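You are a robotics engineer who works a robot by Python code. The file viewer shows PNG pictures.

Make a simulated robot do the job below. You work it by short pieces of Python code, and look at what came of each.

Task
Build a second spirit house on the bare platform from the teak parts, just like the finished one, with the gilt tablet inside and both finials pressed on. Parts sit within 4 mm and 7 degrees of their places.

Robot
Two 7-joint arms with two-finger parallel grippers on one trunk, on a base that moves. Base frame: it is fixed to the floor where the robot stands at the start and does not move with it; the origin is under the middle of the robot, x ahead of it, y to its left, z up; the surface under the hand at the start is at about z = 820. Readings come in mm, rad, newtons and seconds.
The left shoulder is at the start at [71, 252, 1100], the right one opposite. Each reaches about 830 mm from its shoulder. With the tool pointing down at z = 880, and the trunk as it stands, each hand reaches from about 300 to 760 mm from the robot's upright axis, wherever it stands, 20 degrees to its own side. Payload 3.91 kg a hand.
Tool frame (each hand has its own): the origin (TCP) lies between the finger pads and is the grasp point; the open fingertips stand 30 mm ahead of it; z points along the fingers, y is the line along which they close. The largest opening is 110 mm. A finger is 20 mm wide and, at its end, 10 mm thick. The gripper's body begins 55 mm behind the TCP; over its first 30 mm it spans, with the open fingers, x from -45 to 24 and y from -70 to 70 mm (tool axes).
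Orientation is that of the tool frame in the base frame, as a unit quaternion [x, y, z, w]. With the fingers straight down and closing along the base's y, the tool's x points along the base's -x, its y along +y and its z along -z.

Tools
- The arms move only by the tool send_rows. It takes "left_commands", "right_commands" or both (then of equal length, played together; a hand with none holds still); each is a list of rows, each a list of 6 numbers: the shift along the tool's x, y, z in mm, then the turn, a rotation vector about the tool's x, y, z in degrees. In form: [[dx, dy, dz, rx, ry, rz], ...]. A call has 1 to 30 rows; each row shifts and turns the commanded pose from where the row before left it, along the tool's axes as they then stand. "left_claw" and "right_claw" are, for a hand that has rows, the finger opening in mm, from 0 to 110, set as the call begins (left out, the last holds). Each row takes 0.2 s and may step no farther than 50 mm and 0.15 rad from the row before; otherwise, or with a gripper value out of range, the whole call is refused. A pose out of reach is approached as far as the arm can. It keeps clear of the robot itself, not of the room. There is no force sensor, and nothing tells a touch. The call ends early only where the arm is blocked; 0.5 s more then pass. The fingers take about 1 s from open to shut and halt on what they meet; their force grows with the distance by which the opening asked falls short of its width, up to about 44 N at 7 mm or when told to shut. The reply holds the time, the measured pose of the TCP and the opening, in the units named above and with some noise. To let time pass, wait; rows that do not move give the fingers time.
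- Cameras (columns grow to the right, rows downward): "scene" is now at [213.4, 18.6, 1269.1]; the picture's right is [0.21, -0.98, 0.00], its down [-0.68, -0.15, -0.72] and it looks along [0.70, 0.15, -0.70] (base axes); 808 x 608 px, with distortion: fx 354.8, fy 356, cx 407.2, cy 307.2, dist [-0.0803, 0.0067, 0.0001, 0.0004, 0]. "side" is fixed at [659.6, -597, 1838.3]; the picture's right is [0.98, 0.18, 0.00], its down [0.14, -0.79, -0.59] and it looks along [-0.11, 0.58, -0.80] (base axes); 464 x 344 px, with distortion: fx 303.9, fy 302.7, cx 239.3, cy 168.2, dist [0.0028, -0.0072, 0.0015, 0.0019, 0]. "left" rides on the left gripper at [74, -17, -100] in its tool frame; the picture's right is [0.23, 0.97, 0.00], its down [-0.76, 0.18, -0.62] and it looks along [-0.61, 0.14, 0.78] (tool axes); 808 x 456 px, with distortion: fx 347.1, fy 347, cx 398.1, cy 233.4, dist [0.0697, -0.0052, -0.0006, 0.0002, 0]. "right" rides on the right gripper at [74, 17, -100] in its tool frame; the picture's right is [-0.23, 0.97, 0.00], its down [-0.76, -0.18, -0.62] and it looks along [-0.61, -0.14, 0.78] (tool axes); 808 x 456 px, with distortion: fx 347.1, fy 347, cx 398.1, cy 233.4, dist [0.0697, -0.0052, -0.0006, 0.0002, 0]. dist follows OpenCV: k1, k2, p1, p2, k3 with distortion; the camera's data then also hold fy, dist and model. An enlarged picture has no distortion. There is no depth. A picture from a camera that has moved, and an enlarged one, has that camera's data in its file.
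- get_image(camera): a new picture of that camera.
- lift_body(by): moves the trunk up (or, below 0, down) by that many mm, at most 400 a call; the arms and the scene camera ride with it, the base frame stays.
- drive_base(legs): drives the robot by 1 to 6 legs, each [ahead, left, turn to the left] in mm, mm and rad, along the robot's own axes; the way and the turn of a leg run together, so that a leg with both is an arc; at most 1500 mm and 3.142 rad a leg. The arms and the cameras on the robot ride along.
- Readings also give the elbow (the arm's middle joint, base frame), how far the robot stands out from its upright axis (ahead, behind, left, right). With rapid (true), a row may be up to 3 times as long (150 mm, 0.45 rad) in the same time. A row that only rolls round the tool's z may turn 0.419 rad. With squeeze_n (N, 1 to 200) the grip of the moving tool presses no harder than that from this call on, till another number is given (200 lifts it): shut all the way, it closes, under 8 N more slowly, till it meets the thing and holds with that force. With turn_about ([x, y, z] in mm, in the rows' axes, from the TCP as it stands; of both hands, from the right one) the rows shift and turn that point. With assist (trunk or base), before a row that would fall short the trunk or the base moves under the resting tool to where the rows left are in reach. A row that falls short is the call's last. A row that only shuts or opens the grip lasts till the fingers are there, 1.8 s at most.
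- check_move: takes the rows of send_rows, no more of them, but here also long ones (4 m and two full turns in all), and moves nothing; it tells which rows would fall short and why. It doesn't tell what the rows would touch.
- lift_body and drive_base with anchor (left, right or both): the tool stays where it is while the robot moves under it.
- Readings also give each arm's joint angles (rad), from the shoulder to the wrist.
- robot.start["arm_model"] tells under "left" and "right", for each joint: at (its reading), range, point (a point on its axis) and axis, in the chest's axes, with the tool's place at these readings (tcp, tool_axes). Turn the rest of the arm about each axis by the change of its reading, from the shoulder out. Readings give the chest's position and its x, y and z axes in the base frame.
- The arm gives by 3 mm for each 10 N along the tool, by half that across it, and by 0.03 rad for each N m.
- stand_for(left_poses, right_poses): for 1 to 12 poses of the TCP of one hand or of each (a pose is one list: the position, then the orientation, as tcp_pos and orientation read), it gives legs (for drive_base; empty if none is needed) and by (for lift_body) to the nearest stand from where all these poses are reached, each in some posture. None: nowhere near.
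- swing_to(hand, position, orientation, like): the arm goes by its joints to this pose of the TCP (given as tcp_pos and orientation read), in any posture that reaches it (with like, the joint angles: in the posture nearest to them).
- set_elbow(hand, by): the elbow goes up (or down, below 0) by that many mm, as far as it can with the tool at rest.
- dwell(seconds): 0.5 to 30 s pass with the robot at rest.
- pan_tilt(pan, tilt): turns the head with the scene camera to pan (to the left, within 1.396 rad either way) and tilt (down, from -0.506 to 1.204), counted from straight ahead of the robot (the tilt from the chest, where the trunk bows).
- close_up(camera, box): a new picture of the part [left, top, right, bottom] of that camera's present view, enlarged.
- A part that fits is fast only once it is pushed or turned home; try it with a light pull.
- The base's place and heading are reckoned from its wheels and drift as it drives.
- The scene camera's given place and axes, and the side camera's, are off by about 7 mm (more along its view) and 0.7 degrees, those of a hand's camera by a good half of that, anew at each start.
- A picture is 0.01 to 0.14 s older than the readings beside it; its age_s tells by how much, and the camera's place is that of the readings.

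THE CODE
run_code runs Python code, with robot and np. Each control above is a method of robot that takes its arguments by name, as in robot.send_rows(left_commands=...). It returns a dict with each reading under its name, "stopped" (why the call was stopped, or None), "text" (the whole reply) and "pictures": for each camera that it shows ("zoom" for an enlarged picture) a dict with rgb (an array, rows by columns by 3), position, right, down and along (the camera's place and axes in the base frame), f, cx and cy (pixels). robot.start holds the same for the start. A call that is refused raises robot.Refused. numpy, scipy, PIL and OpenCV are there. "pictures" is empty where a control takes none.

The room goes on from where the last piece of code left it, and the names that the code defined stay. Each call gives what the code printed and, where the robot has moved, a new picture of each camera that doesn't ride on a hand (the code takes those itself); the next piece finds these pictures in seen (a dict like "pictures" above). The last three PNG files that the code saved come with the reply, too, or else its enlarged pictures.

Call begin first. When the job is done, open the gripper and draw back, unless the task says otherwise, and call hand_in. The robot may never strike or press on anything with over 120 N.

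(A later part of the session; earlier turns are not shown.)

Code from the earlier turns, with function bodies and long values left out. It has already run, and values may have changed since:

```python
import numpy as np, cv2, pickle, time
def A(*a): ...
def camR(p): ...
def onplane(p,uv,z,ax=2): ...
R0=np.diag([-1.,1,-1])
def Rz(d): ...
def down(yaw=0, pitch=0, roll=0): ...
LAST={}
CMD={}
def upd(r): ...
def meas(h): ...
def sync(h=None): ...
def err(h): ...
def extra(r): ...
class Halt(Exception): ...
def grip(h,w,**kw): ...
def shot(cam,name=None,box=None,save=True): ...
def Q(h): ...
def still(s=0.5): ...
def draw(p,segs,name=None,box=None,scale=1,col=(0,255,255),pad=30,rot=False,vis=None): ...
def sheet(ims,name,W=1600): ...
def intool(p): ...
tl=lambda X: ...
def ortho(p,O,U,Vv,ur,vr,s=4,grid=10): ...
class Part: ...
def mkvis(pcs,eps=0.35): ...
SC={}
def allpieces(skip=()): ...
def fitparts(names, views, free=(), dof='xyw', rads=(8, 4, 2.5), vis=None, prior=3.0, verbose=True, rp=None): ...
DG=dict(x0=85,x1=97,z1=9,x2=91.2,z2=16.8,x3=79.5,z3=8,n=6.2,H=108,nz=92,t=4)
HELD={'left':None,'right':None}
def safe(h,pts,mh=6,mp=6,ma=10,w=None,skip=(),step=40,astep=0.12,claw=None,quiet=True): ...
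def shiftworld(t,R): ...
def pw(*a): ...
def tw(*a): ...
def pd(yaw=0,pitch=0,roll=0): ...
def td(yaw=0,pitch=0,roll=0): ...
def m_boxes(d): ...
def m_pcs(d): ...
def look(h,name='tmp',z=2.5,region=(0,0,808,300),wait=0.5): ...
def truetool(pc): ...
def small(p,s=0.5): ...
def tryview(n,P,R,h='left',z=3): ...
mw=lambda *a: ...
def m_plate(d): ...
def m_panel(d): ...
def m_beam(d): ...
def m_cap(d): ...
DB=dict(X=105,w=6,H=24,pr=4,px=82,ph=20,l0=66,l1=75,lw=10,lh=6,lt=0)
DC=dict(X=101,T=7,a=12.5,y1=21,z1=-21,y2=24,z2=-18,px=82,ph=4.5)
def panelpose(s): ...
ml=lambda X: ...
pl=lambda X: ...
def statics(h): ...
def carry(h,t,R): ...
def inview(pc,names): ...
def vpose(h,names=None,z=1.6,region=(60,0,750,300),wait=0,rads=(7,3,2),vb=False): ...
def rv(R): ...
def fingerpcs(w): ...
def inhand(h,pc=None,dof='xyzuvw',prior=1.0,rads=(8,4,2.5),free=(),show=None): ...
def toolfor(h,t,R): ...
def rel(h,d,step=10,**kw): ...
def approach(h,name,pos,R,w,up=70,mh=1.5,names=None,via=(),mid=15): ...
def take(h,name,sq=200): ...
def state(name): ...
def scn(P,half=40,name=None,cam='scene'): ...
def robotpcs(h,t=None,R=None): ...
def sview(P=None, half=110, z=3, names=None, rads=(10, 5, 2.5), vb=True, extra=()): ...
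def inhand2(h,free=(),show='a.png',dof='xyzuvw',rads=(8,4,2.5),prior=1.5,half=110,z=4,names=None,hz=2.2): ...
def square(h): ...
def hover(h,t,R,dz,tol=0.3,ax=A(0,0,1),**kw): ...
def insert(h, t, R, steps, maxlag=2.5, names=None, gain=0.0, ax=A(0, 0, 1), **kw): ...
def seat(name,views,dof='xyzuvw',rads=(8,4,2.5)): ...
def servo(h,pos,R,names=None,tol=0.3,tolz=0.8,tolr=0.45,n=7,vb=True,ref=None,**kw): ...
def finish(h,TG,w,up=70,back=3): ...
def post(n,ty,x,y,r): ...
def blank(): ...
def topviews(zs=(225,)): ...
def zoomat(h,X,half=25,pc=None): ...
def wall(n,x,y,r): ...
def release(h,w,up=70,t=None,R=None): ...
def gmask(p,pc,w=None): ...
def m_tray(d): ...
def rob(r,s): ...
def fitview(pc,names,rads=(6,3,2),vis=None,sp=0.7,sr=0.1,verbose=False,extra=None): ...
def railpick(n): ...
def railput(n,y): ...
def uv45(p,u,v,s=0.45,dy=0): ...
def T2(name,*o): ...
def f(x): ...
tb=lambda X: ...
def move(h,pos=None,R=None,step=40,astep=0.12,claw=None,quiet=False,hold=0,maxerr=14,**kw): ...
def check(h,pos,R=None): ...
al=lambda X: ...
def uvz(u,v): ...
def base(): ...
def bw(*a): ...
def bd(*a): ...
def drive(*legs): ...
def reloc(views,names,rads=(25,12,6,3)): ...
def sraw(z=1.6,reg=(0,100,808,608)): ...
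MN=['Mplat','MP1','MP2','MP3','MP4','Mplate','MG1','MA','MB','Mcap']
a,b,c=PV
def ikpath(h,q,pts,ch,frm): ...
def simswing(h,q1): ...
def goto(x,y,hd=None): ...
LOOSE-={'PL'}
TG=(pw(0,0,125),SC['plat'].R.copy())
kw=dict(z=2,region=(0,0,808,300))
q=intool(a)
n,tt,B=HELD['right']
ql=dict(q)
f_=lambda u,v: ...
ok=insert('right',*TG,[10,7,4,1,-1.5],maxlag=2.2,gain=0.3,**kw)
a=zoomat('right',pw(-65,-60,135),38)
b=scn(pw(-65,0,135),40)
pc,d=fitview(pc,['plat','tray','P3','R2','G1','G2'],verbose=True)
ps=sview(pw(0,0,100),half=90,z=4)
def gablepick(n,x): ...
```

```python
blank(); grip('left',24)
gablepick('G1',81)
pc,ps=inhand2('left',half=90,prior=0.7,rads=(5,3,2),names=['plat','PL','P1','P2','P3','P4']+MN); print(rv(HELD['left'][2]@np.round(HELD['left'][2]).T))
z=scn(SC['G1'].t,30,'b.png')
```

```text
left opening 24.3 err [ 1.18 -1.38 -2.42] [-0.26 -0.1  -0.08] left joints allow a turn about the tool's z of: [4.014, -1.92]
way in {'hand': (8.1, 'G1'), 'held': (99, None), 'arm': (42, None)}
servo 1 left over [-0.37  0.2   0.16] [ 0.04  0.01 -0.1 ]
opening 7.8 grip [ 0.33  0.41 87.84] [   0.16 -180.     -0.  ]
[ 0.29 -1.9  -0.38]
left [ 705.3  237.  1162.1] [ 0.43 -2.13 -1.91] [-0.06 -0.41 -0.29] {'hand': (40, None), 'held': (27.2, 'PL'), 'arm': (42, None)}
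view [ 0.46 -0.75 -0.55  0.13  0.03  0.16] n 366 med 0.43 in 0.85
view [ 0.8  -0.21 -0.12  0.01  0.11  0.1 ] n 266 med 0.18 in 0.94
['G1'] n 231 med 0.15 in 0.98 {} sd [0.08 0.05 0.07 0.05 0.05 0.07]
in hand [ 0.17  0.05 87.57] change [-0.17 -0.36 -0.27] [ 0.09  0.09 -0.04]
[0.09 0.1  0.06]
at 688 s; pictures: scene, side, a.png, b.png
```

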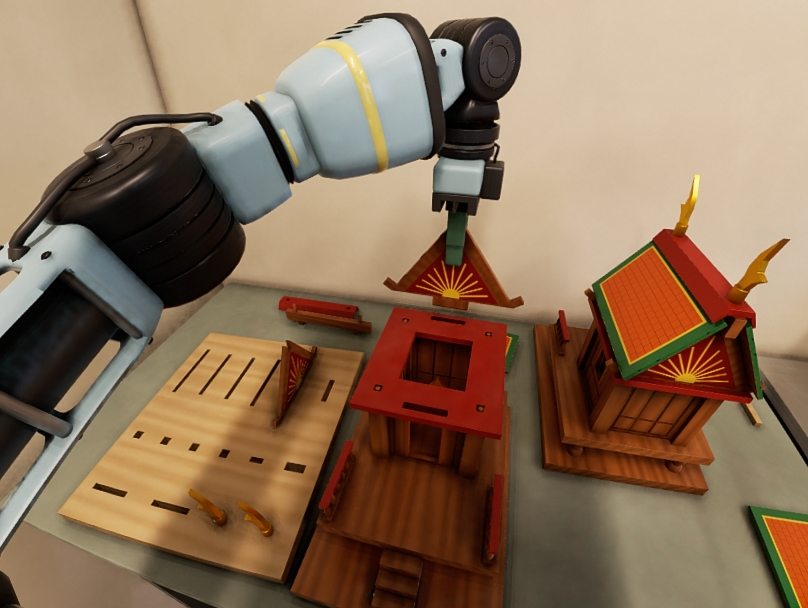

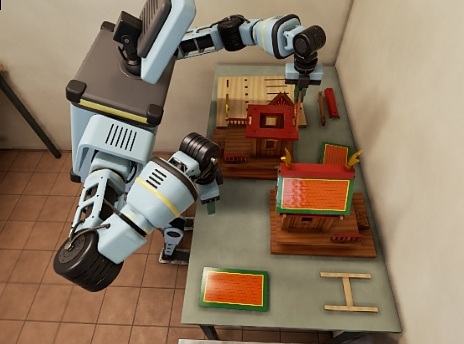

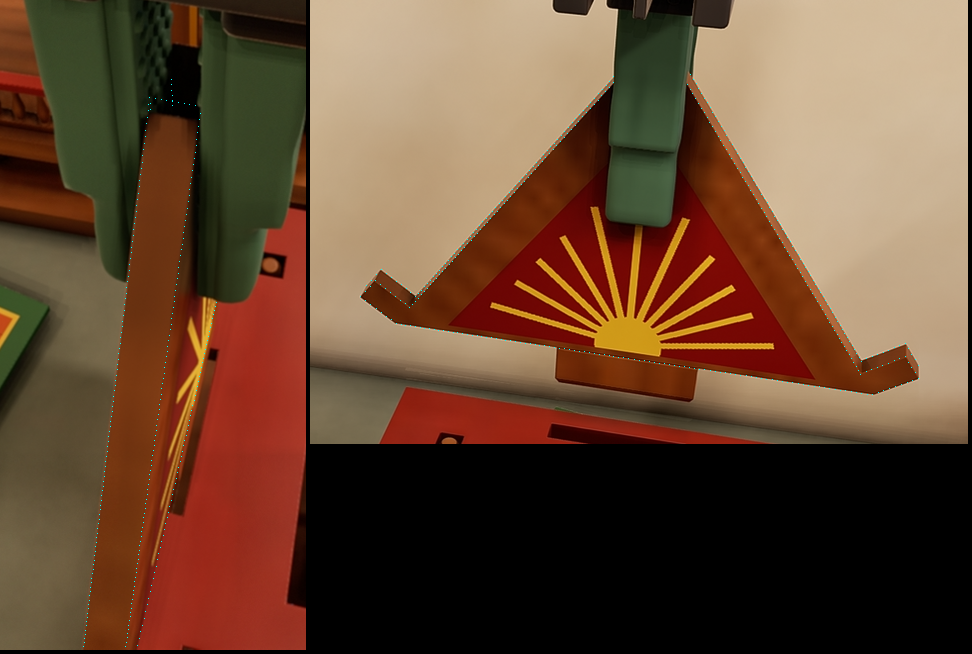

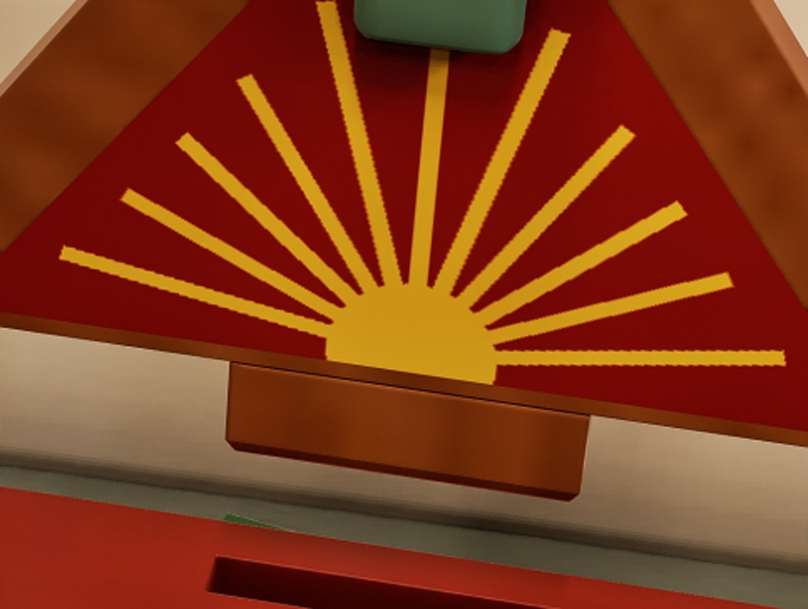

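```python
blank(); GN=['PL','plat','P1','P4']
def gableput(n,x):
    TG=(pw(x,0,135),SC['plat'].R@Rz(-90))
    hover('left',*TG,28,tol=0.7,names=GN)
    for k in range(3):
        hover('left',*TG,18,tol=0.3,names=GN)
        insert('left',*TG,[14,11,7,3,-1,-3],names=GN,gain=0.4)
        if state(n)[0][2]<136.2: break
        rel('left',(0,0,7))
    else: raise Halt('not seated')
    finish('left',TG,24,70,back=2.5)
gableput('G1',81)
gablepick('G2',-81)
pc,ps=inhand2('left',half=90,prior=0.7,rads=(5,3,2),names=['plat','PL','P1','P2','P3','P4']+MN,show=None); print(rv(HELD['left'][2]@np.round(HELD['left'][2]).T))
gableput('G2',-81)
```

```text
servo 1 left over [-0.01  0.06 -0.18] [-0.01  0.14  0.13]
servo 7 left over [-0.31  0.03  0.11] [-0.05  0.11  0.16]
  z 14.0 off [ 0.1  -0.29 14.48] lag 0.5 tilt [ 0.03 -0.08 -0.21]
  z 11.0 off [ 0.13 -0.23 11.42] lag 0.4 tilt [-0.   -0.11 -0.17]
  z 7.0 off [-0.21  0.01  6.79] lag -0.2 tilt [ 0.11  0.33 -0.07]
  z 3.0 off [-0.26 -0.36  3.27] lag 0.3 tilt [ 0.09  0.4  -0.07]
  z -1.0 off [-0.31 -0.43 -0.06] lag 0.9 tilt [-0.06  0.28 -0.05]
  z -3.0 off [-0.31 -0.45 -0.11] lag 2.9 tilt [-0.1   0.2  -0.06]
left opening 23.7 err [-0.15 -0.06 -0.79] [-0.21 -0.02 -0.25] left joints allow a turn about the tool's z of: [2.269, -3.84]
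way in {'hand': (8.1, 'G2'), 'held': (99, None), 'arm': (42, None)}
servo 4 left over [ 0.36 -0.08 -0.19] [ 0.26  0.31 -0.13]
opening 7.6 grip [ 0.77  0.63 88.26] [   0.29 -179.77    0.53]
[ 0.72  0.21 -1.56]
left [ 544.4  220.1 1163.3] [ 0.4   0.07 -0.71] [ 0.17 -0.15  0.12] {'hand': (40, None), 'held': (26.6, 'PL'), 'arm': (42, None)}
view [ 0.1  -0.26 -0.24 -0.01 -0.06  0.13] n 399 med 0.41 in 0.84
view [ 1.61  0.29 -0.16 -0.05  0.16  0.07] n 289 med 0.24 in 0.99
['G2'] n 213 med 0.22 in 0.93 {} sd [0.07 0.05 0.08 0.07 0.05 0.06]
in hand [ 0.91  0.15 88.47] change [ 0.15 -0.48  0.21] [ 0.35 -0.07 -0.03]
[0.01 0.16 0.16]
servo 0 left over [-0.67  0.6   0.24] [-0.34  0.14 -0.15]
servo 1 left over [-0.09  0.07 -0.61] [ 0.14  0.2  -0.09]
  z 14.0 off [ 0.81 -1.84 16.04] lag 2.0 tilt [-0.27 -0.56  0.07]
  z 11.0 off [-0.15  0.11 10.63] lag -0.4 tilt [-0.08 -0.03  0.14]
  z 7.0 off [-0.05  0.12  7.01] lag 0.0 tilt [-0.02 -0.06  0.16]
  z 3.0 off [-0.38 -0.01  2.6 ] lag -0.4 tilt [-0.04  0.01  0.01]
  z -1.0 off [-0.36  0.21  0.39] lag 1.4 tilt [0.09 0.01 0.3 ]
  z -3.0 off [-0.34  0.21  0.27] lag 3.3 tilt [ 0.06 -0.09  0.3 ]
left opening 23.7 err [-0.16 -0.25 -1.01] [ 0.01 -0.31  0.19] left joints allow a turn about the tool's z of: [2.793, -3.665]
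at 727 s; pictures: scene, side, a.png
```

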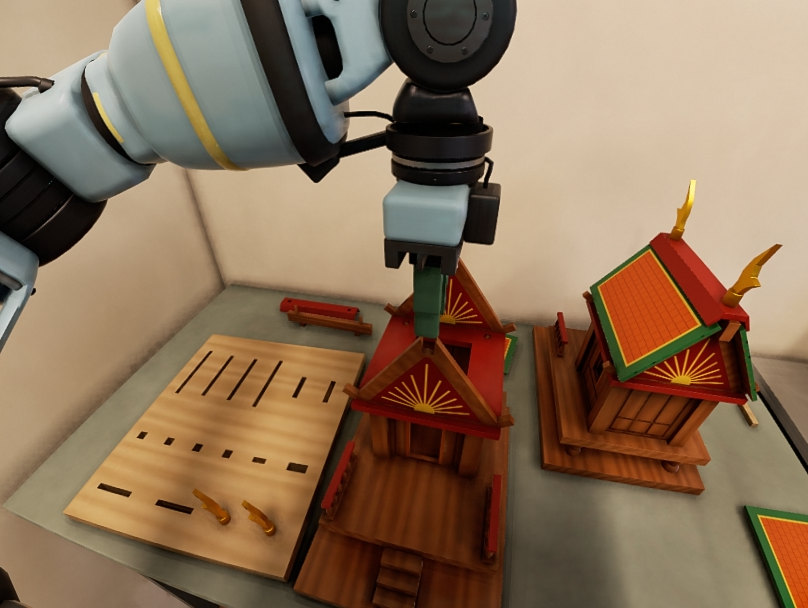

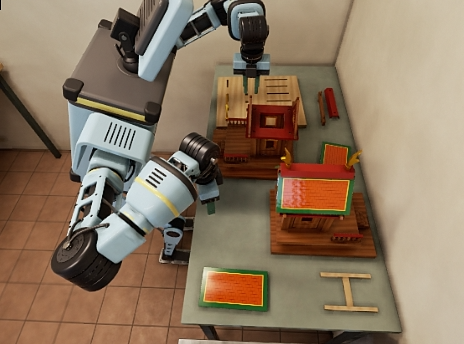

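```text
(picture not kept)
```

```python
blank(); SC['tray'].d['slots']+=[(300,40,4.8,25.8)[:2]+(25.8,4.8),(300,100,25.8,4.8)]
safe('left',[(pw(-90,120,300),pd(-60)),(bw(380,330,1130),bd(0,5))],claw=24,mh=20); grip('left',110)
sync('right'); safe('right',[(bw(290,-400,1130),bd(0))],mh=20)
drive([105,0,0])
safe('left',[(A(760,520,1020),down(8,10))],mh=25); a=look('left',z=2.5); reloc([a,sraw()],MN+['plat','tray','P1','P2','P3','P4','R1','R2','G1','G2','PL'])
print(LAST['left_elbow'],Q('left'))
safe('left',[(A(800,430,960),down(70,15))],mh=25); b=look('left',z=2.5)
safe('left',[(A(790,560,960),down(8,0))],mh=25); c=look('left',z=2.5)
BV=[fitview(p,['tray','B','plat','PL'],sp=0.8,sr=0.08,verbose=True)[0] for p in(a,b,c)]
sheet([small(p,0.5) for p in BV],'a.png',1000)
```

```text
TOO NEAR {'hand': (6.9, 'G2'), 'held': (99, None), 'arm': (42, None)}
Traceback (most recent call last):
  File "code90", line 3, in <module>
    safe('left',[(pw(-90,120,300),pd(-60)),(bw(380,330,1130),bd(0,5))],claw=24,mh=20); grip('left',110)
    ~~~~^^^^^^^^^^^^^^^^^^^^^^^^^^^^^^^^^^^^^^^^^^^^^^^^^^^^^^^^^^^^^^^^^^^^^^^^^^^^^
Halt: near
at 727 s; pictures: a.png
```

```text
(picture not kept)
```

```python
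blank(); rel('left',(0,0,25))
safe('left',[(pw(-90,130,315),pd(-60)),(bw(380,330,1130),bd(0,5))],claw=24,mh=20); grip('left',110)
sync('right'); safe('right',[(bw(290,-400,1130),bd(0))],mh=20)
drive([105,0,0])
safe('left',[(A(760,520,1020),down(8,10))],mh=25); a=look('left',z=2.5); reloc([a,sraw()],MN+['plat','tray','P1','P2','P3','P4','R1','R2','G1','G2','PL'])
print(LAST['left_elbow'],Q('left'))
safe('left',[(A(800,470,960),down(60,15))],mh=25); b=look('left',z=2.5)
safe('left',[(A(790,560,960),down(8,0))],mh=25); c=look('left',z=2.5)
BV=[fitview(p,['tray','B','plat','PL'],sp=0.8,sr=0.08,verbose=True)[0] for p in(a,b,c)]
sheet([small(p,0.5) for p in BV],'a.png',1000)
```

```text
left opening 109.9 err [ 2.16 -1.58  0.2 ] [0.26 0.42 0.03] left joints allow a turn about the tool's z of: [3.84, -2.094]
drive None  [219.5, 120.1, 0.158] table frame [-141.33 -692.22 -821.03] [255.2, 124.7, 1185.2]
reloc [-0.28  0.33  0.41 -0.07] n 1757 med 0.59
reloc [ 0.11  0.12 -0.23 -0.  ] n 1770 med 0.45
reloc [ 0.04  0.02 -0.11 -0.03] n 1765 med 0.36
reloc [ 0.01  0.   -0.04 -0.01] n 1697 med 0.31
[444.1, 635.2, 1229.2] [ 2.19  0.81 -1.82  1.49  1.62 -1.36  0.65]
TOO NEAR {'hand': (22.5, 'G1'), 'held': (99, None), 'arm': (41.5, 'PL')}
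Traceback (most recent call last):
  File "code91", line 8, in <module>
    safe('left',[(A(800,470,960),down(60,15))],mh=25); b=look('left',z=2.5)
    ~~~~^^^^^^^^^^^^^^^^^^^^^^^^^^^^^^^^^^^^^^^^^^^^^
Halt: near
at 738 s; pictures: scene, side, a.png
```

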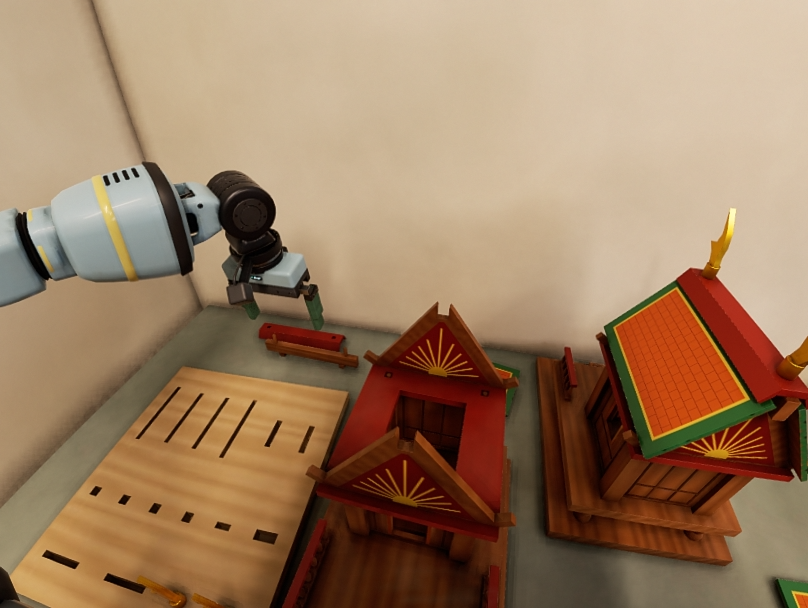

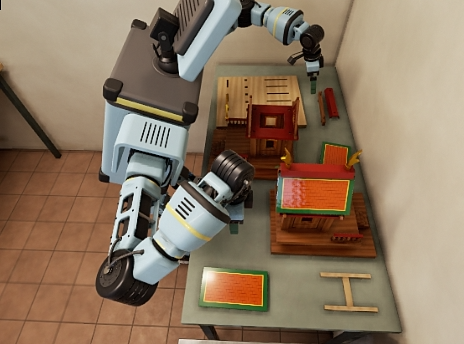

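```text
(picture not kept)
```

```python
safe('left',[(A(810,500,960),down(70,10))],mh=25); b=look('left',z=2.5)
safe('left',[(A(790,570,950),down(8,0))],mh=25); c=look('left',z=2.5)
BV=[fitview(p,['tray','B','plat','PL'],sp=0.8,sr=0.08,verbose=True)[0] for p in(a,b,c)]
SC['beam']=Part(m_beam,DB,A(837.3,549.5,829)+0,Rz(97.5)); SC['cap']=Part(m_cap,DC,A(886.5,610,840),Rz(99.2)); LOOSE|={'beam','cap'}
DC.update(X=100.5,T=7.3,a=13,y1=20,z1=-20,y2=24,z2=-17.5,px=82.5,ph=4.6); DB.update(w=6,H=24,px=82.5)
E=np.concatenate([SC['beam'].edges(),SC['cap'].edges()]); vis=mkvis(allpieces())
sheet([draw(p,E,box='auto',vis=vis,rot=True,pad=50,scale=1.3) for p in BV[1:]],'a.png',1900)
```

```text
view [ 0.21  0.8   0.56  0.04 -0.05  0.14] n 221 med 0.21 in 0.87
view [-0.19  0.54  1.15 -0.01  0.09  0.04] n 283 med 0.16 in 0.99
view [ 0.08  1.26  0.15 -0.04 -0.03 -0.06] n 88 med 0.25 in 0.92
at 744 s; pictures: scene, side, a.png
```

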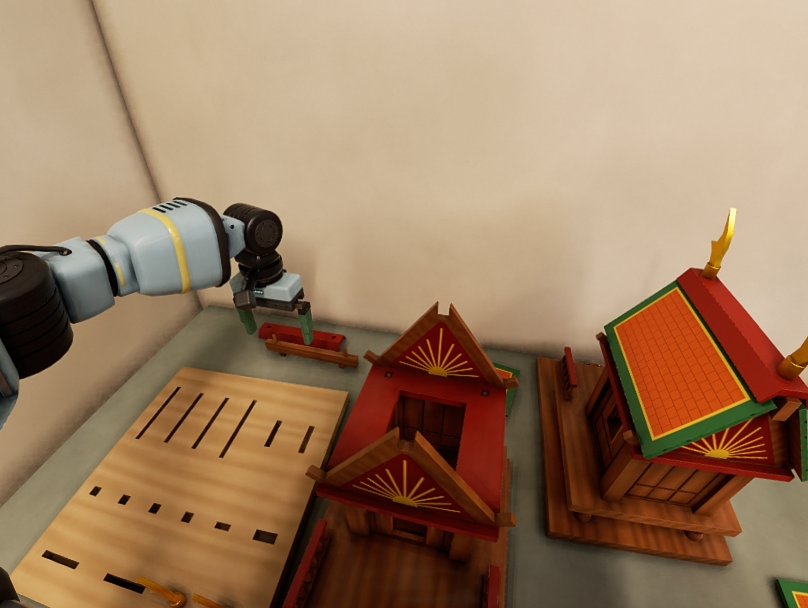

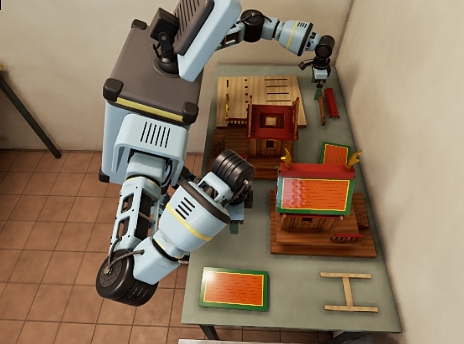

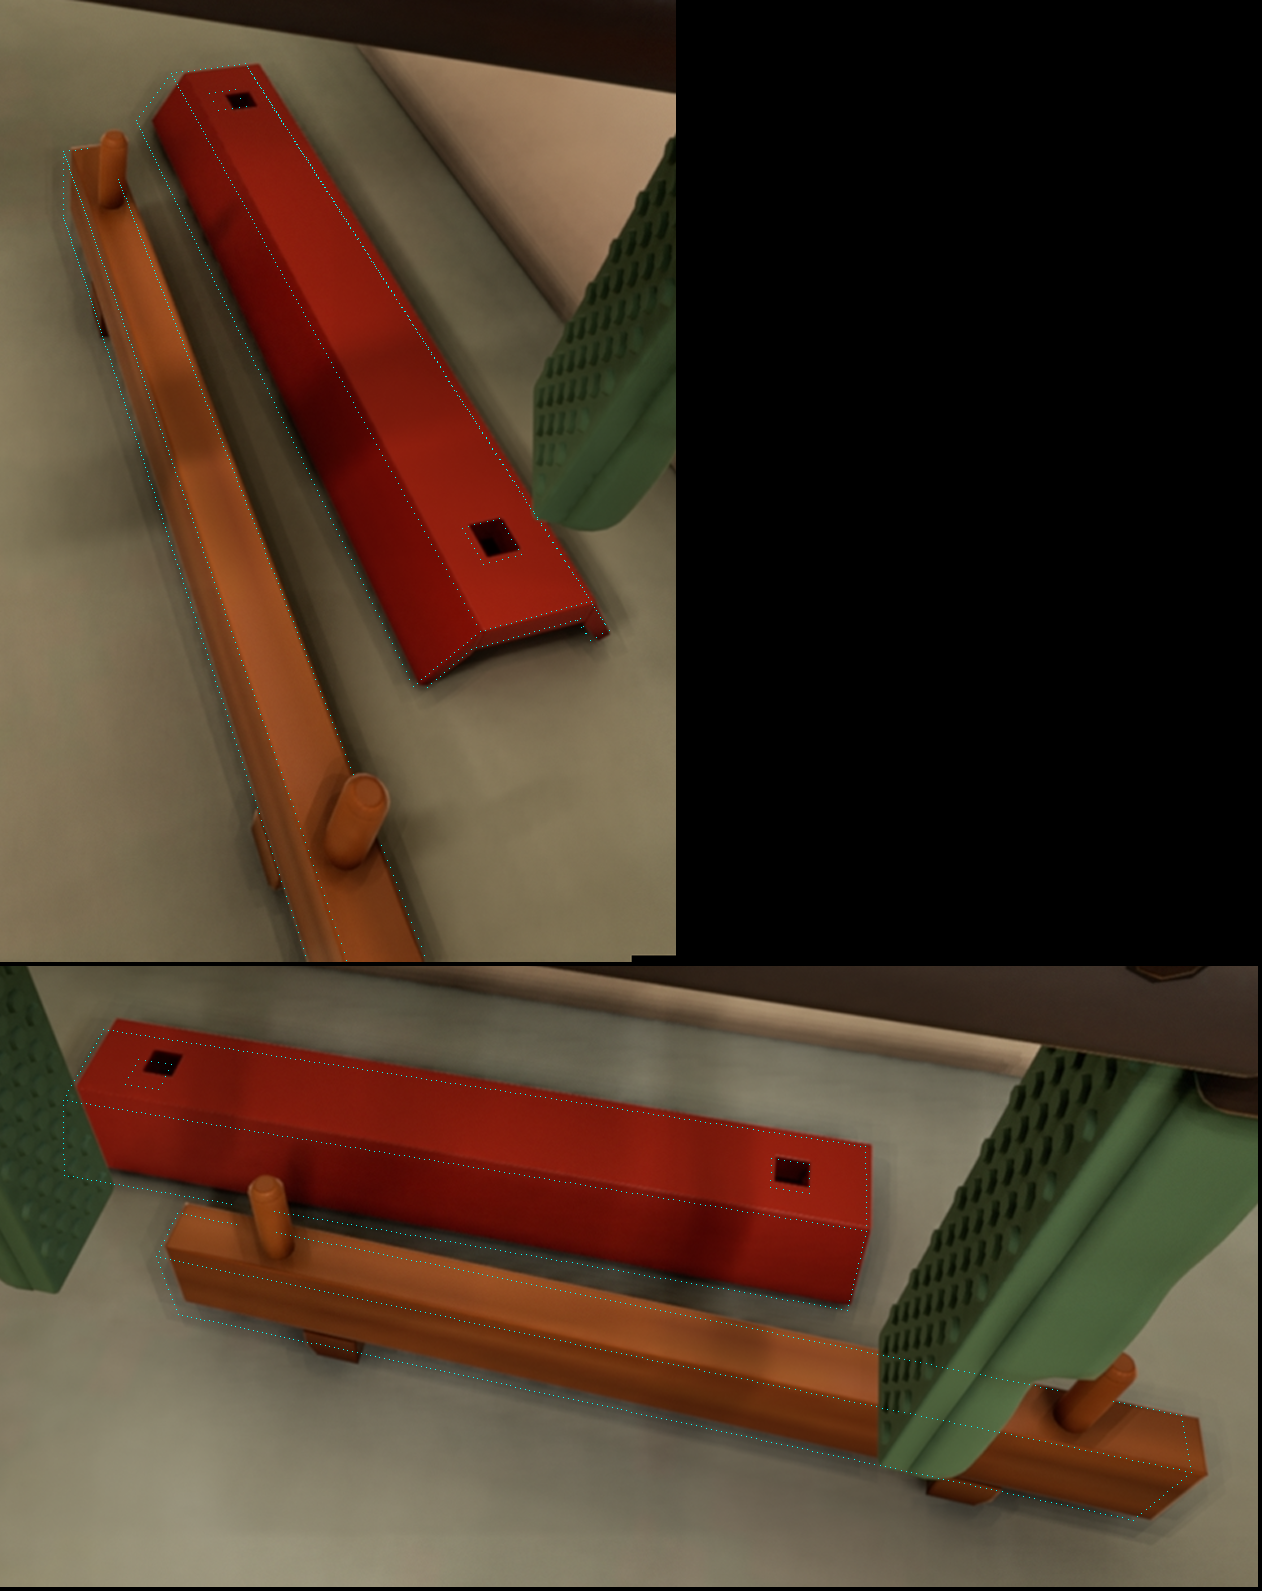

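```python
DC['ph']=3.8
fitparts(['cap'],BV,[],'xyzw',(20,12,6),prior=5); fitparts(['cap'],BV,['X','T','a','y1','z1','y2','z2','px','ph'],'xyzw',(5,3,2),prior=2)
fitparts(['beam'],BV,[],'xyzw',(20,12,6),prior=5); fitparts(['beam'],BV,['X','w','H'],'xyzw',(5,3,2),prior=2)
for n in('beam','cap'): print(n,SC[n].t,SC[n].yaw(),tb(SC[n].t))
Bm=SC['beam']; bx,by,bz=Bm.R.T; vis=mkvis(allpieces()); E=np.concatenate([SC['beam'].edges(),SC['cap'].edges()])
ps=sview(Bm.t,half=50,z=6,names=['tray','PL','G1'])
sheet([ortho(ps,Bm.t+by*DB['w'],bx,bz,(-115,115),(-15,60),5),ortho(BV[0],Bm.t+by*DB['w'],bx,bz,(-115,115),(-15,60),5),ortho(BV[1],SC['cap'].t-SC['cap'].R[:,0]*DC['X'],SC['cap'].R[:,1],bz,(-35,35),(-30,10),8,5)],'a.png',1800)
```

```text
['cap'] n 394 med 0.56 in 0.55 {} sd [0.06 0.04 0.08 0.02]
['cap'] n 404 med 0.26 in 0.96 {'X': 99.9, 'T': 7.6, 'a': 13.02, 'y1': 20.45, 'z1': -19.77, 'y2': 23.72, 'z2': -16.84, 'px': 81.11, 'ph': 3.97} sd [0.06 0.07 0.09 0.02]
['beam'] n 252 med 0.60 in 0.53 {} sd [0.04 0.05 0.08 0.02]
['beam'] n 249 med 0.29 in 0.92 {'X': 104.76, 'w': 6.08, 'H': 22.04} sd [0.07 0.06 0.14 0.02]
beam [837.6  547.86 833.46] 96.73670543373005 [ 532.26 -360.1    12.4 ]
cap [888.74 608.9  841.07] 98.1610416163743 [ 591.73 -307.13   20.  ]
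view [-0.24 -0.41 -0.29 -0.01  0.01  0.  ] n 72 med 0.09 in 1.00
at 744 s; pictures: a.png
```

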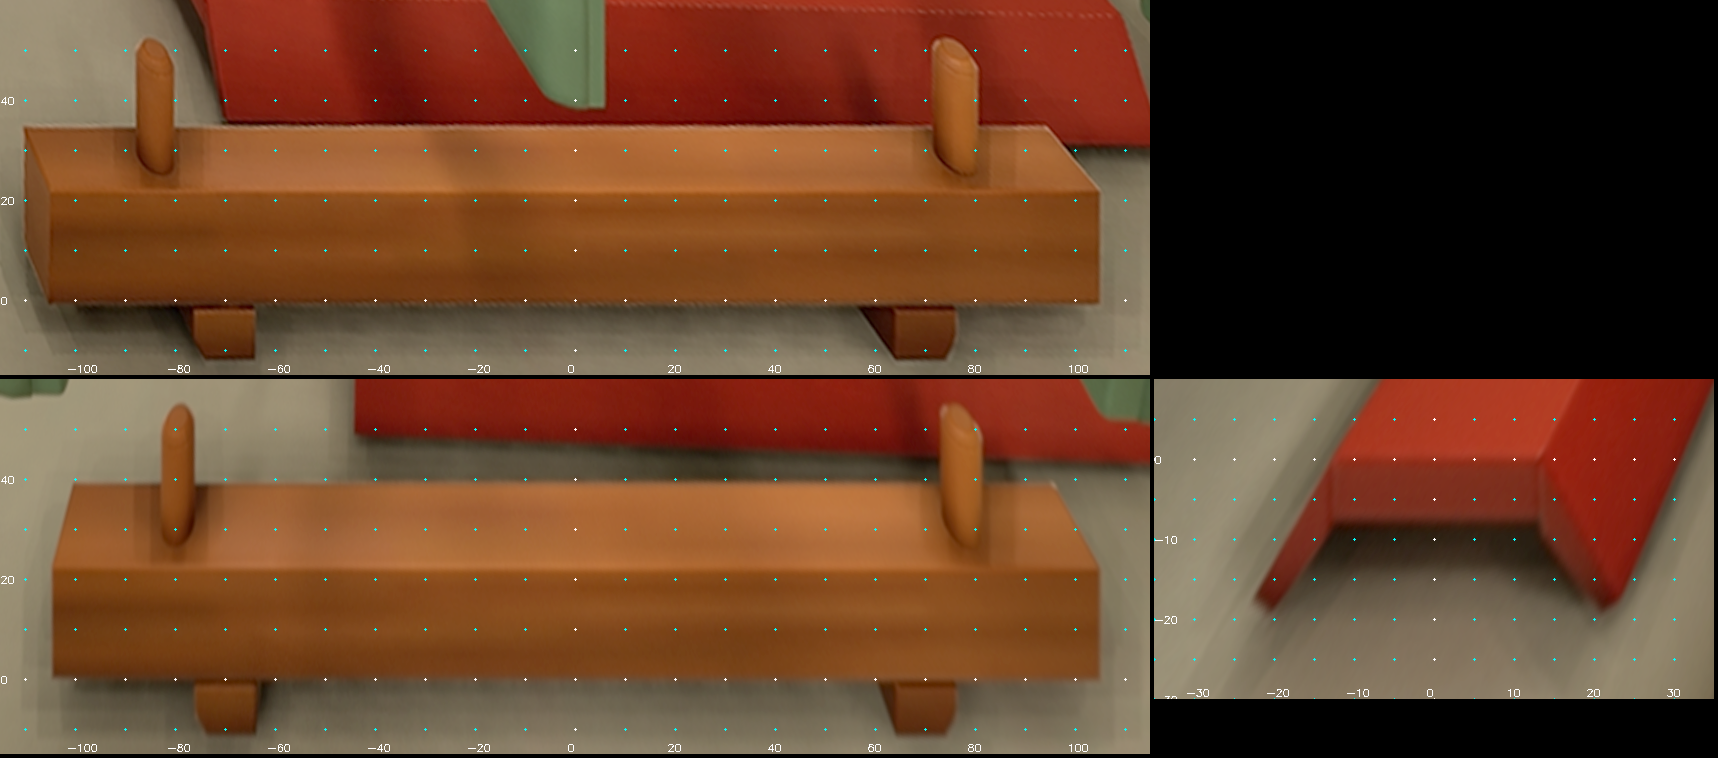

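```python
blank(); DB.update(H=24,X=105,w=6,px=81,pr=3.6,ph=23,l0=64,l1=76.3,lw=8,lh=10.3,lt=0); Bm.t[2]=831.5
def trunk(by):
    r=upd(robot.lift_body(by=by)); sync(); print('trunk',r['stopped'],extra(r),LAST['trunk travel left (down, up)'],LAST['chest position'],meas('left')[0],meas('right')[0])
    if r['stopped']: raise Halt('trunk')
safe('left',[(A(740,550,1060),down(-30,0))],mh=20); grip('left',26); trunk(-70)
Pg=Bm.t+[0,0,32]; Rg=Rz(Bm.yaw()-180)@R0; print(check('left',[(Pg+[0,0,80],Rg),(Pg,Rg)]))
BN=['beam','cap','tray','B','plat']
t,R,pc=approach('left','beam',Pg,Rg,26,up=80,names=BN); print(Q('left'),LAST['left_elbow']); sheet([small(pc,0.7)],'a.png')
```

```text
left opening 25.9 err [-1.4 -0.6  0.6] [ 0.08 -0.14  0.09] left joints allow a turn about the tool's z of: [2.793, -3.142]
trunk None  [-366.0, 148.0] [274.9, 127.8, 1113.0] [738.4 551.4 991.4] [ 571.5 -229.3 1061.4]
every row is in reach
way in {'hand': (7.0, 'beam'), 'held': (99, None), 'arm': (42, None)}
servo 1 left over [-0.18  0.18  0.01] [ 0.09 -0.24 -0.17]
[ 1.9   0.51 -1.29  0.83  1.33 -1.6  -1.31] [532.8, 560.2, 1054.3]
at 754 s; pictures: scene, side, a.png
```

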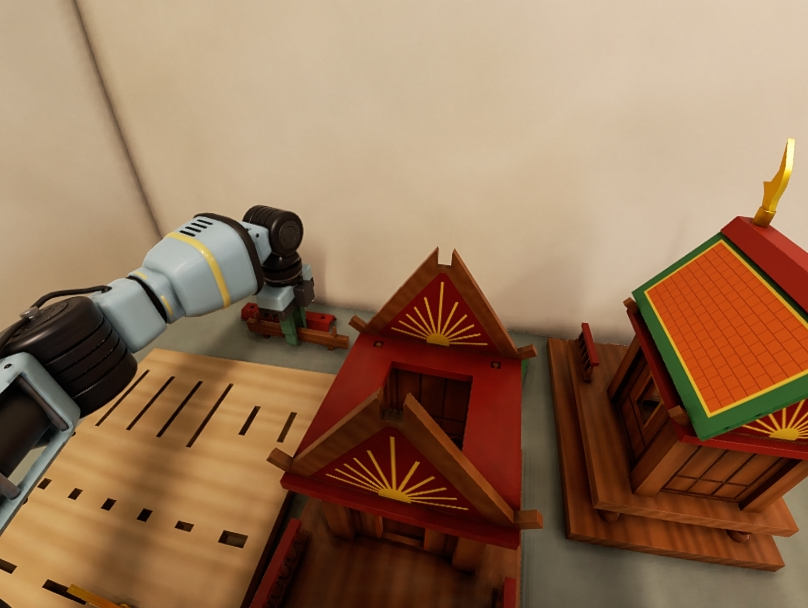

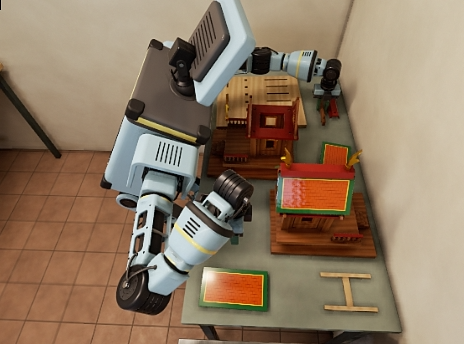

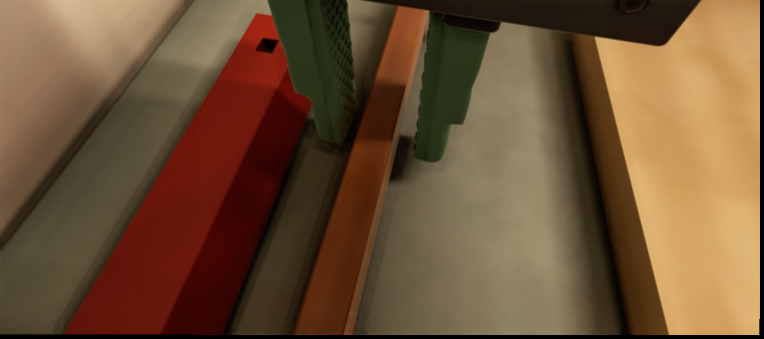

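```python
t,R,pc=vpose('left',BN,z=2,region=(0,0,808,300),vb=True); HELD['left']=('beam',R.T@(Bm.t-t),R.T@Bm.R); print(HELD['left'][1]); LOOSE-={'beam'}
grip('left',0,squeeze_n=200); still(); rel('left',(0,0,20),step=6); rel('left',(0,0,60),step=20)
safe('left',[(A(720,560,1060),down(-50))],mh=20,mp=15,step=25); trunk(100)
TG=(pw(0,0,227.5),SC['plat'].R@Rz(180))
P,R=toolfor('left',TG[0]+[0,0,55],TG[1]); print(rv(R@pd().T))
safe('left',[(pw(30,200,320),pd(0)),(P,R)],mh=20,mp=15,step=25,quiet=False)
RN=['PL','G1','G2','plat']+MN
pc,ps=inhand2('left',half=110,prior=0.7,rads=(6,4,2),names=RN,z=3.5); print(rv(HELD['left'][2]@np.round(HELD['left'][2]).T))
```

```text
view [ 0.73 -0.18 -0.26 -0.02  0.   -0.07] n 81 med 0.35 in 0.83
[ 0.15 -0.05 31.96]
left opening 10.6 err [ 0.74 -0.03 -1.42] [0.17 0.31 0.45] left joints allow a turn about the tool's z of: [1.571, -4.363]
trunk None  [-466.0, 48.0] [243.3, 124.4, 1217.7] [ 721.7  558.4 1157.1] [ 573.9 -227.7 1161. ]
[-0.22 -0.04  0.13]
TOO NEAR {'hand': (40, None), 'held': (8.7, 'G1'), 'arm': (42, None)}
Traceback (most recent call last):
  File "code95", line 7, in <module>
    safe('left',[(pw(30,200,320),pd(0)),(P,R)],mh=20,mp=15,step=25,quiet=False)
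    ~~~~^^^^^^^^^^^^^^^^^^^^^^^^^^^^^^^^^^^^^^^^^^^^^^^^^^^^^^^^^^^^^^^^^^^^^^^
Halt: near
at 761 s; pictures: scene, side, 3758_zoom.png, 3759_zoom.png, 3760_zoom.png
```

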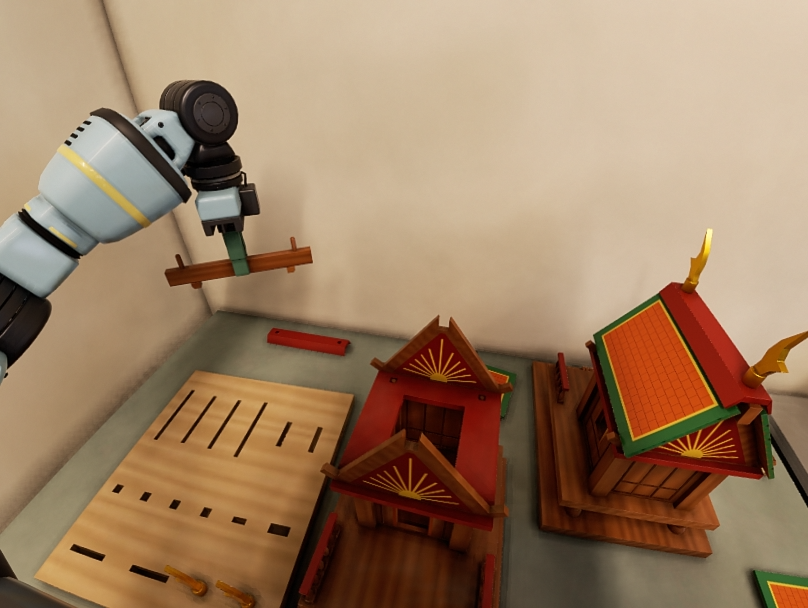

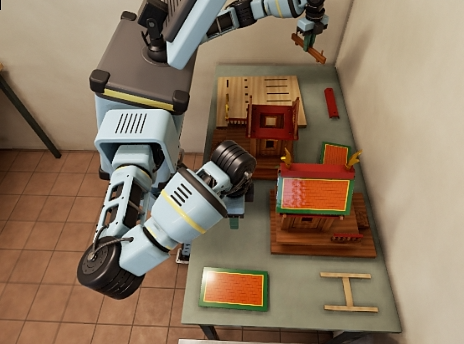

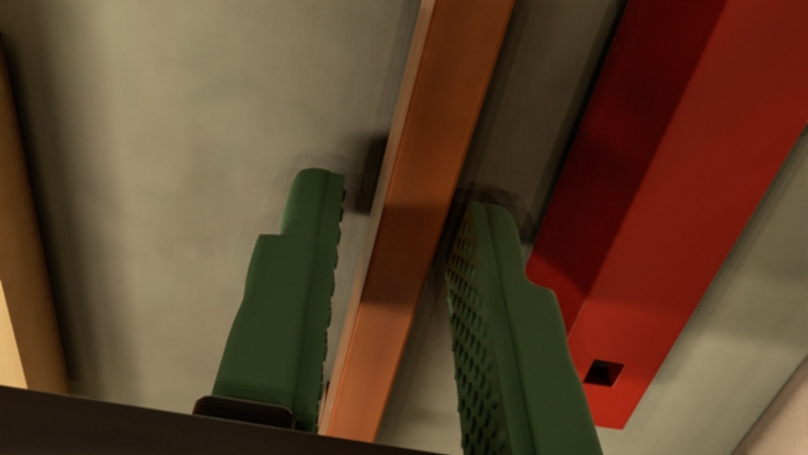

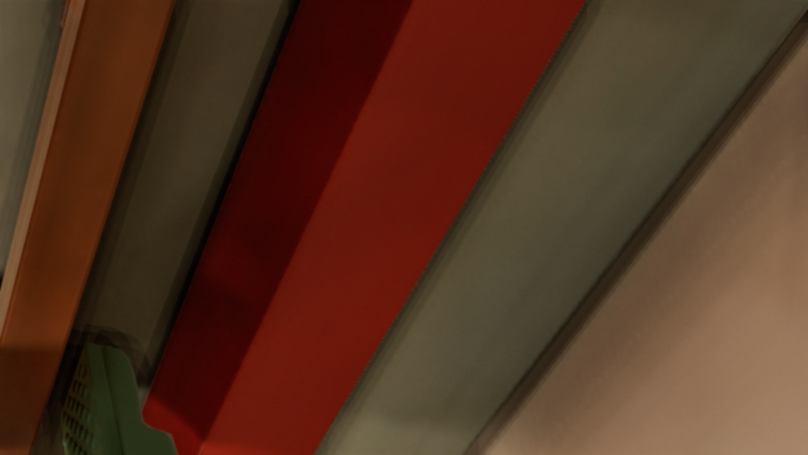

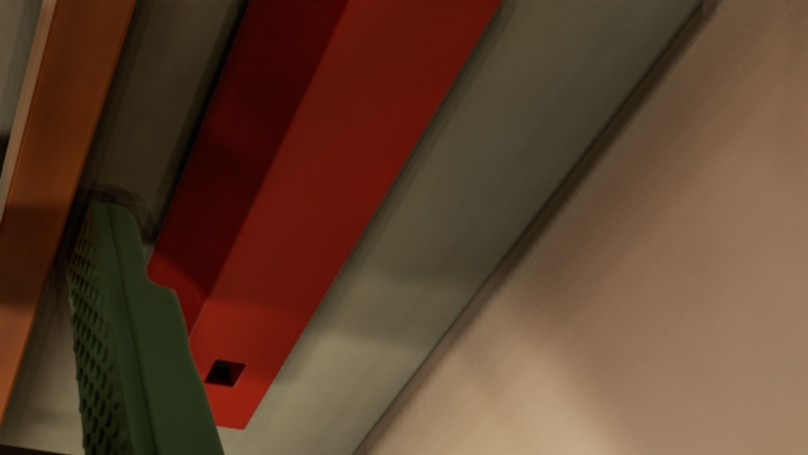

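```python
blank(); RN=['PL','G1','G2','plat']+MN
safe('left',[(pw(60,200,325),pd(-70)),(pw(40,30,325),pd(-90))],mh=20,mp=15,step=25,quiet=False)
pc,ps=inhand2('left',half=110,prior=0.7,rads=(6,4,2),names=RN,z=3.5); print(rv(HELD['left'][2]@np.round(HELD['left'][2]).T)); H1=HELD['left']
safe('left',[(pw(0,0,325),pd(0)),(P,R)],mh=20,mp=6,step=25,quiet=False)
pc,ps=inhand2('left',half=110,prior=0.3,rads=(4,2),names=RN,z=3.5,show='b.png'); print(rv(HELD['left'][2]@np.round(HELD['left'][2]).T))
```

```text
left [ 659.5  265.9 1225. ] [-1.27  1.32  0.96] [ 0.32  0.02 -0.01] {'hand': (40, None), 'held': (16.0, 'G1'), 'arm': (42, None)}
view [ 1.12  0.8  -0.66 -0.05  0.02  0.01] n 457 med 0.41 in 0.77
view [ 0.06 -0.62  0.6   0.04  0.03  0.05] n 280 med 0.18 in 0.93
['beam'] n 114 med 0.20 in 0.79 {} sd [0.08 0.06 0.08 0.08 0.15 0.08]
in hand [ 0.57  0.46 32.51] change [0.42 0.51 0.54] [-0.1  -0.03 -0.07]
[-0.32 -0.01  0.06]
left [ 621.8  230.5 1213. ] [-2.83  0.16 -0.51] [ 0.45  0.06 -0.02] {'hand': (40, None), 'held': (8.6, 'G1'), 'arm': (42, None)}
view [-1.36  1.02  0.02 -0.09 -0.14 -0.06] n 596 med 0.41 in 0.84
view [ 0.35 -0.3   0.15 -0.    0.08  0.03] n 366 med 0.20 in 0.91
['beam'] n 100 med 0.42 in 0.73 {} sd [0.17 0.07 0.19 0.13 0.12 0.04]
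in hand [ 0.18  0.34 32.17] change [-0.39 -0.12 -0.33] [0.21 0.23 0.13]
[-0.11  0.22  0.19]
at 769 s; pictures: scene, side, a.png, b.png
```

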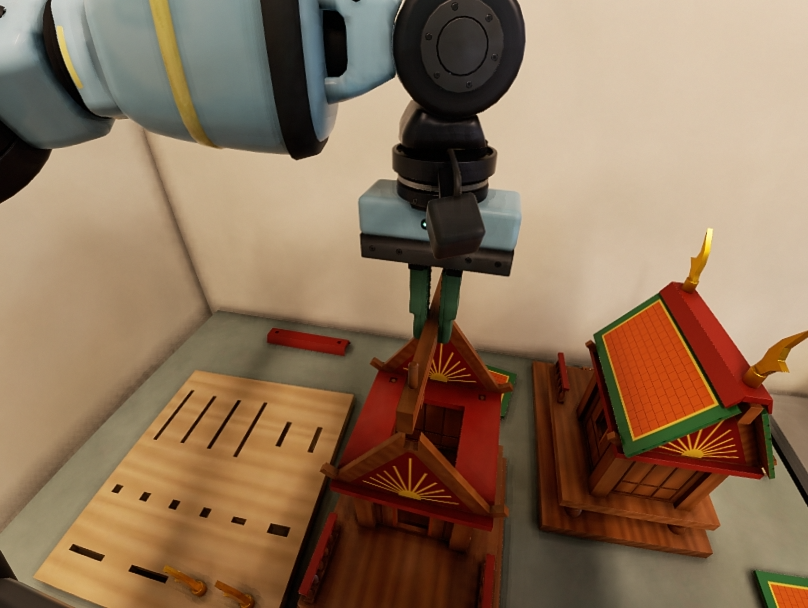

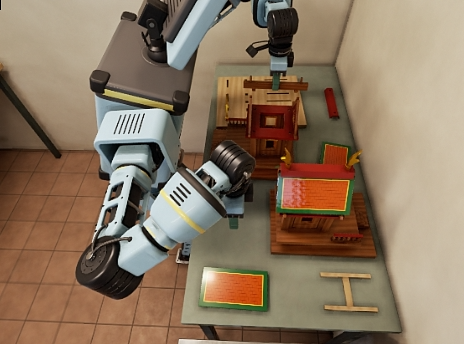

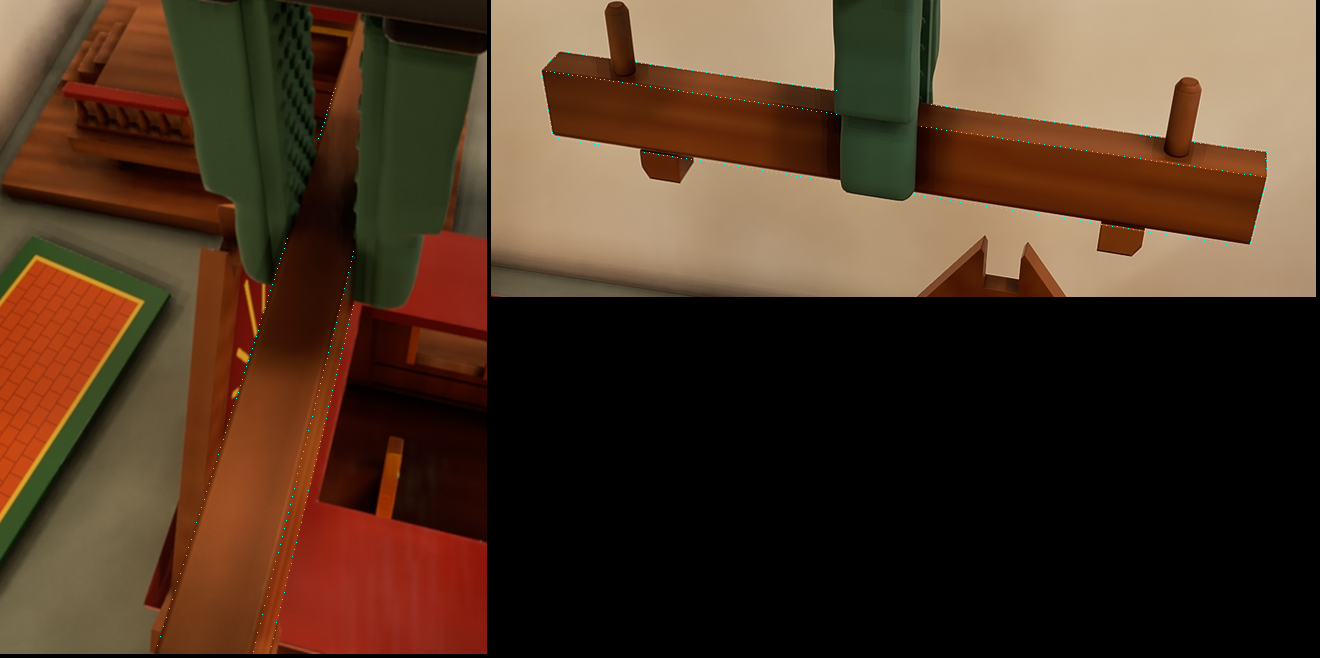

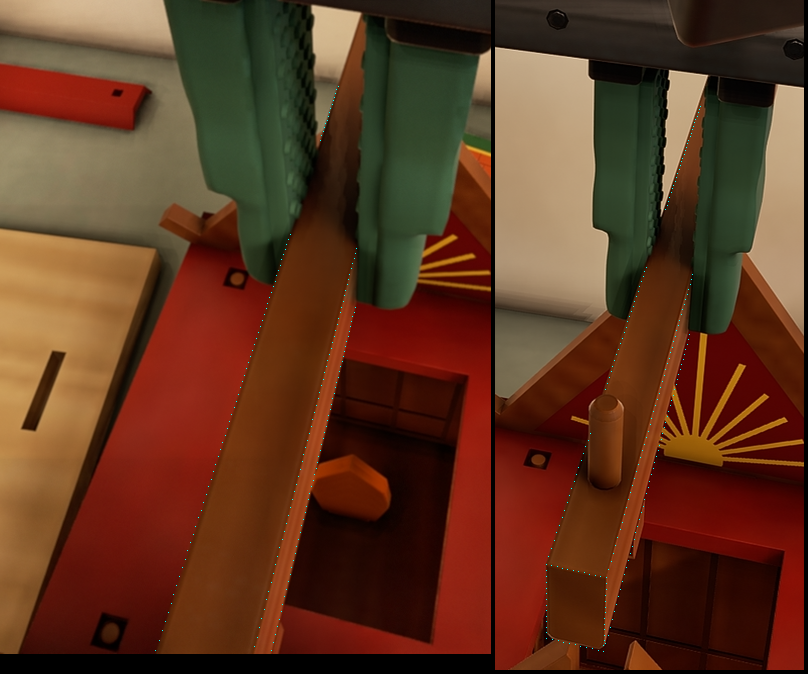

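```python
n,tt,B=HELD['left']; HELD['left']=(n,A(0.35,tt[1],32.3),B)
keep={n:(SC[n].t.copy(),SC[n].R.copy()) for n in('G1','G2')}
vis=mkvis(allpieces()+robotpcs('left')[:3]); fitparts(['G1','G2'],[pc,ps],[],'xyvw',(4,2),vis=vis,prior=0.5)
for n in keep: print(n,*state(n),pl(SC[n].t+SC[n].R@A(0,0,100))); SC[n].t,SC[n].R=keep[n]
BN2=['PL','G1','G2']; kw=dict(z=2,region=(0,0,808,300),names=BN2)
hover('left',*TG,34,tol=0.6,**kw); hover('left',*TG,22,tol=0.3,tolr=0.25,**kw)
ok=insert('left',*TG,[18,15,12],gain=0.4,maxlag=2.2,**kw); print(ok)
a=scn(pw(-81,0,240),35); b=scn(pw(81,0,240),25); c=shot('side',box=[235,85,310,140])
sheet([a['rgb'][100:500,200:600],b['rgb'][100:500,200:600],c['rgb']],'a.png')
```

```text
['G1', 'G2'] n 254 med 0.19 in 0.90 {} sd [0.07 0.04 0.1  0.04]
G1 [ 80.73  -0.16 135.  ] [ -0.15   0.02 -90.16] [ 81.    -0.19 235.  ]
G2 [-81.1    0.43 135.  ] [ -0.19   0.02 -89.64] [-80.76   0.39 235.  ]
servo 1 left over [-0.07  0.37 -0.39] [ 0.1   0.38 -0.08]
servo 1 left over [-0.14  0.18 -0.26] [-0.17 -0.25 -0.1 ]
  z 18.0 off [ 1.29  0.08 17.62] lag -0.4 tilt [0.21 0.33 0.1 ]
  z 15.0 off [ 0.06  0.5  15.3 ] lag 0.3 tilt [ 0.2   0.17 -0.02]
  z 12.0 off [ 0.45 -0.21 12.03] lag 0.0 tilt [0.27 0.28 0.05]
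True
at 775 s; pictures: scene, side, a.png
```

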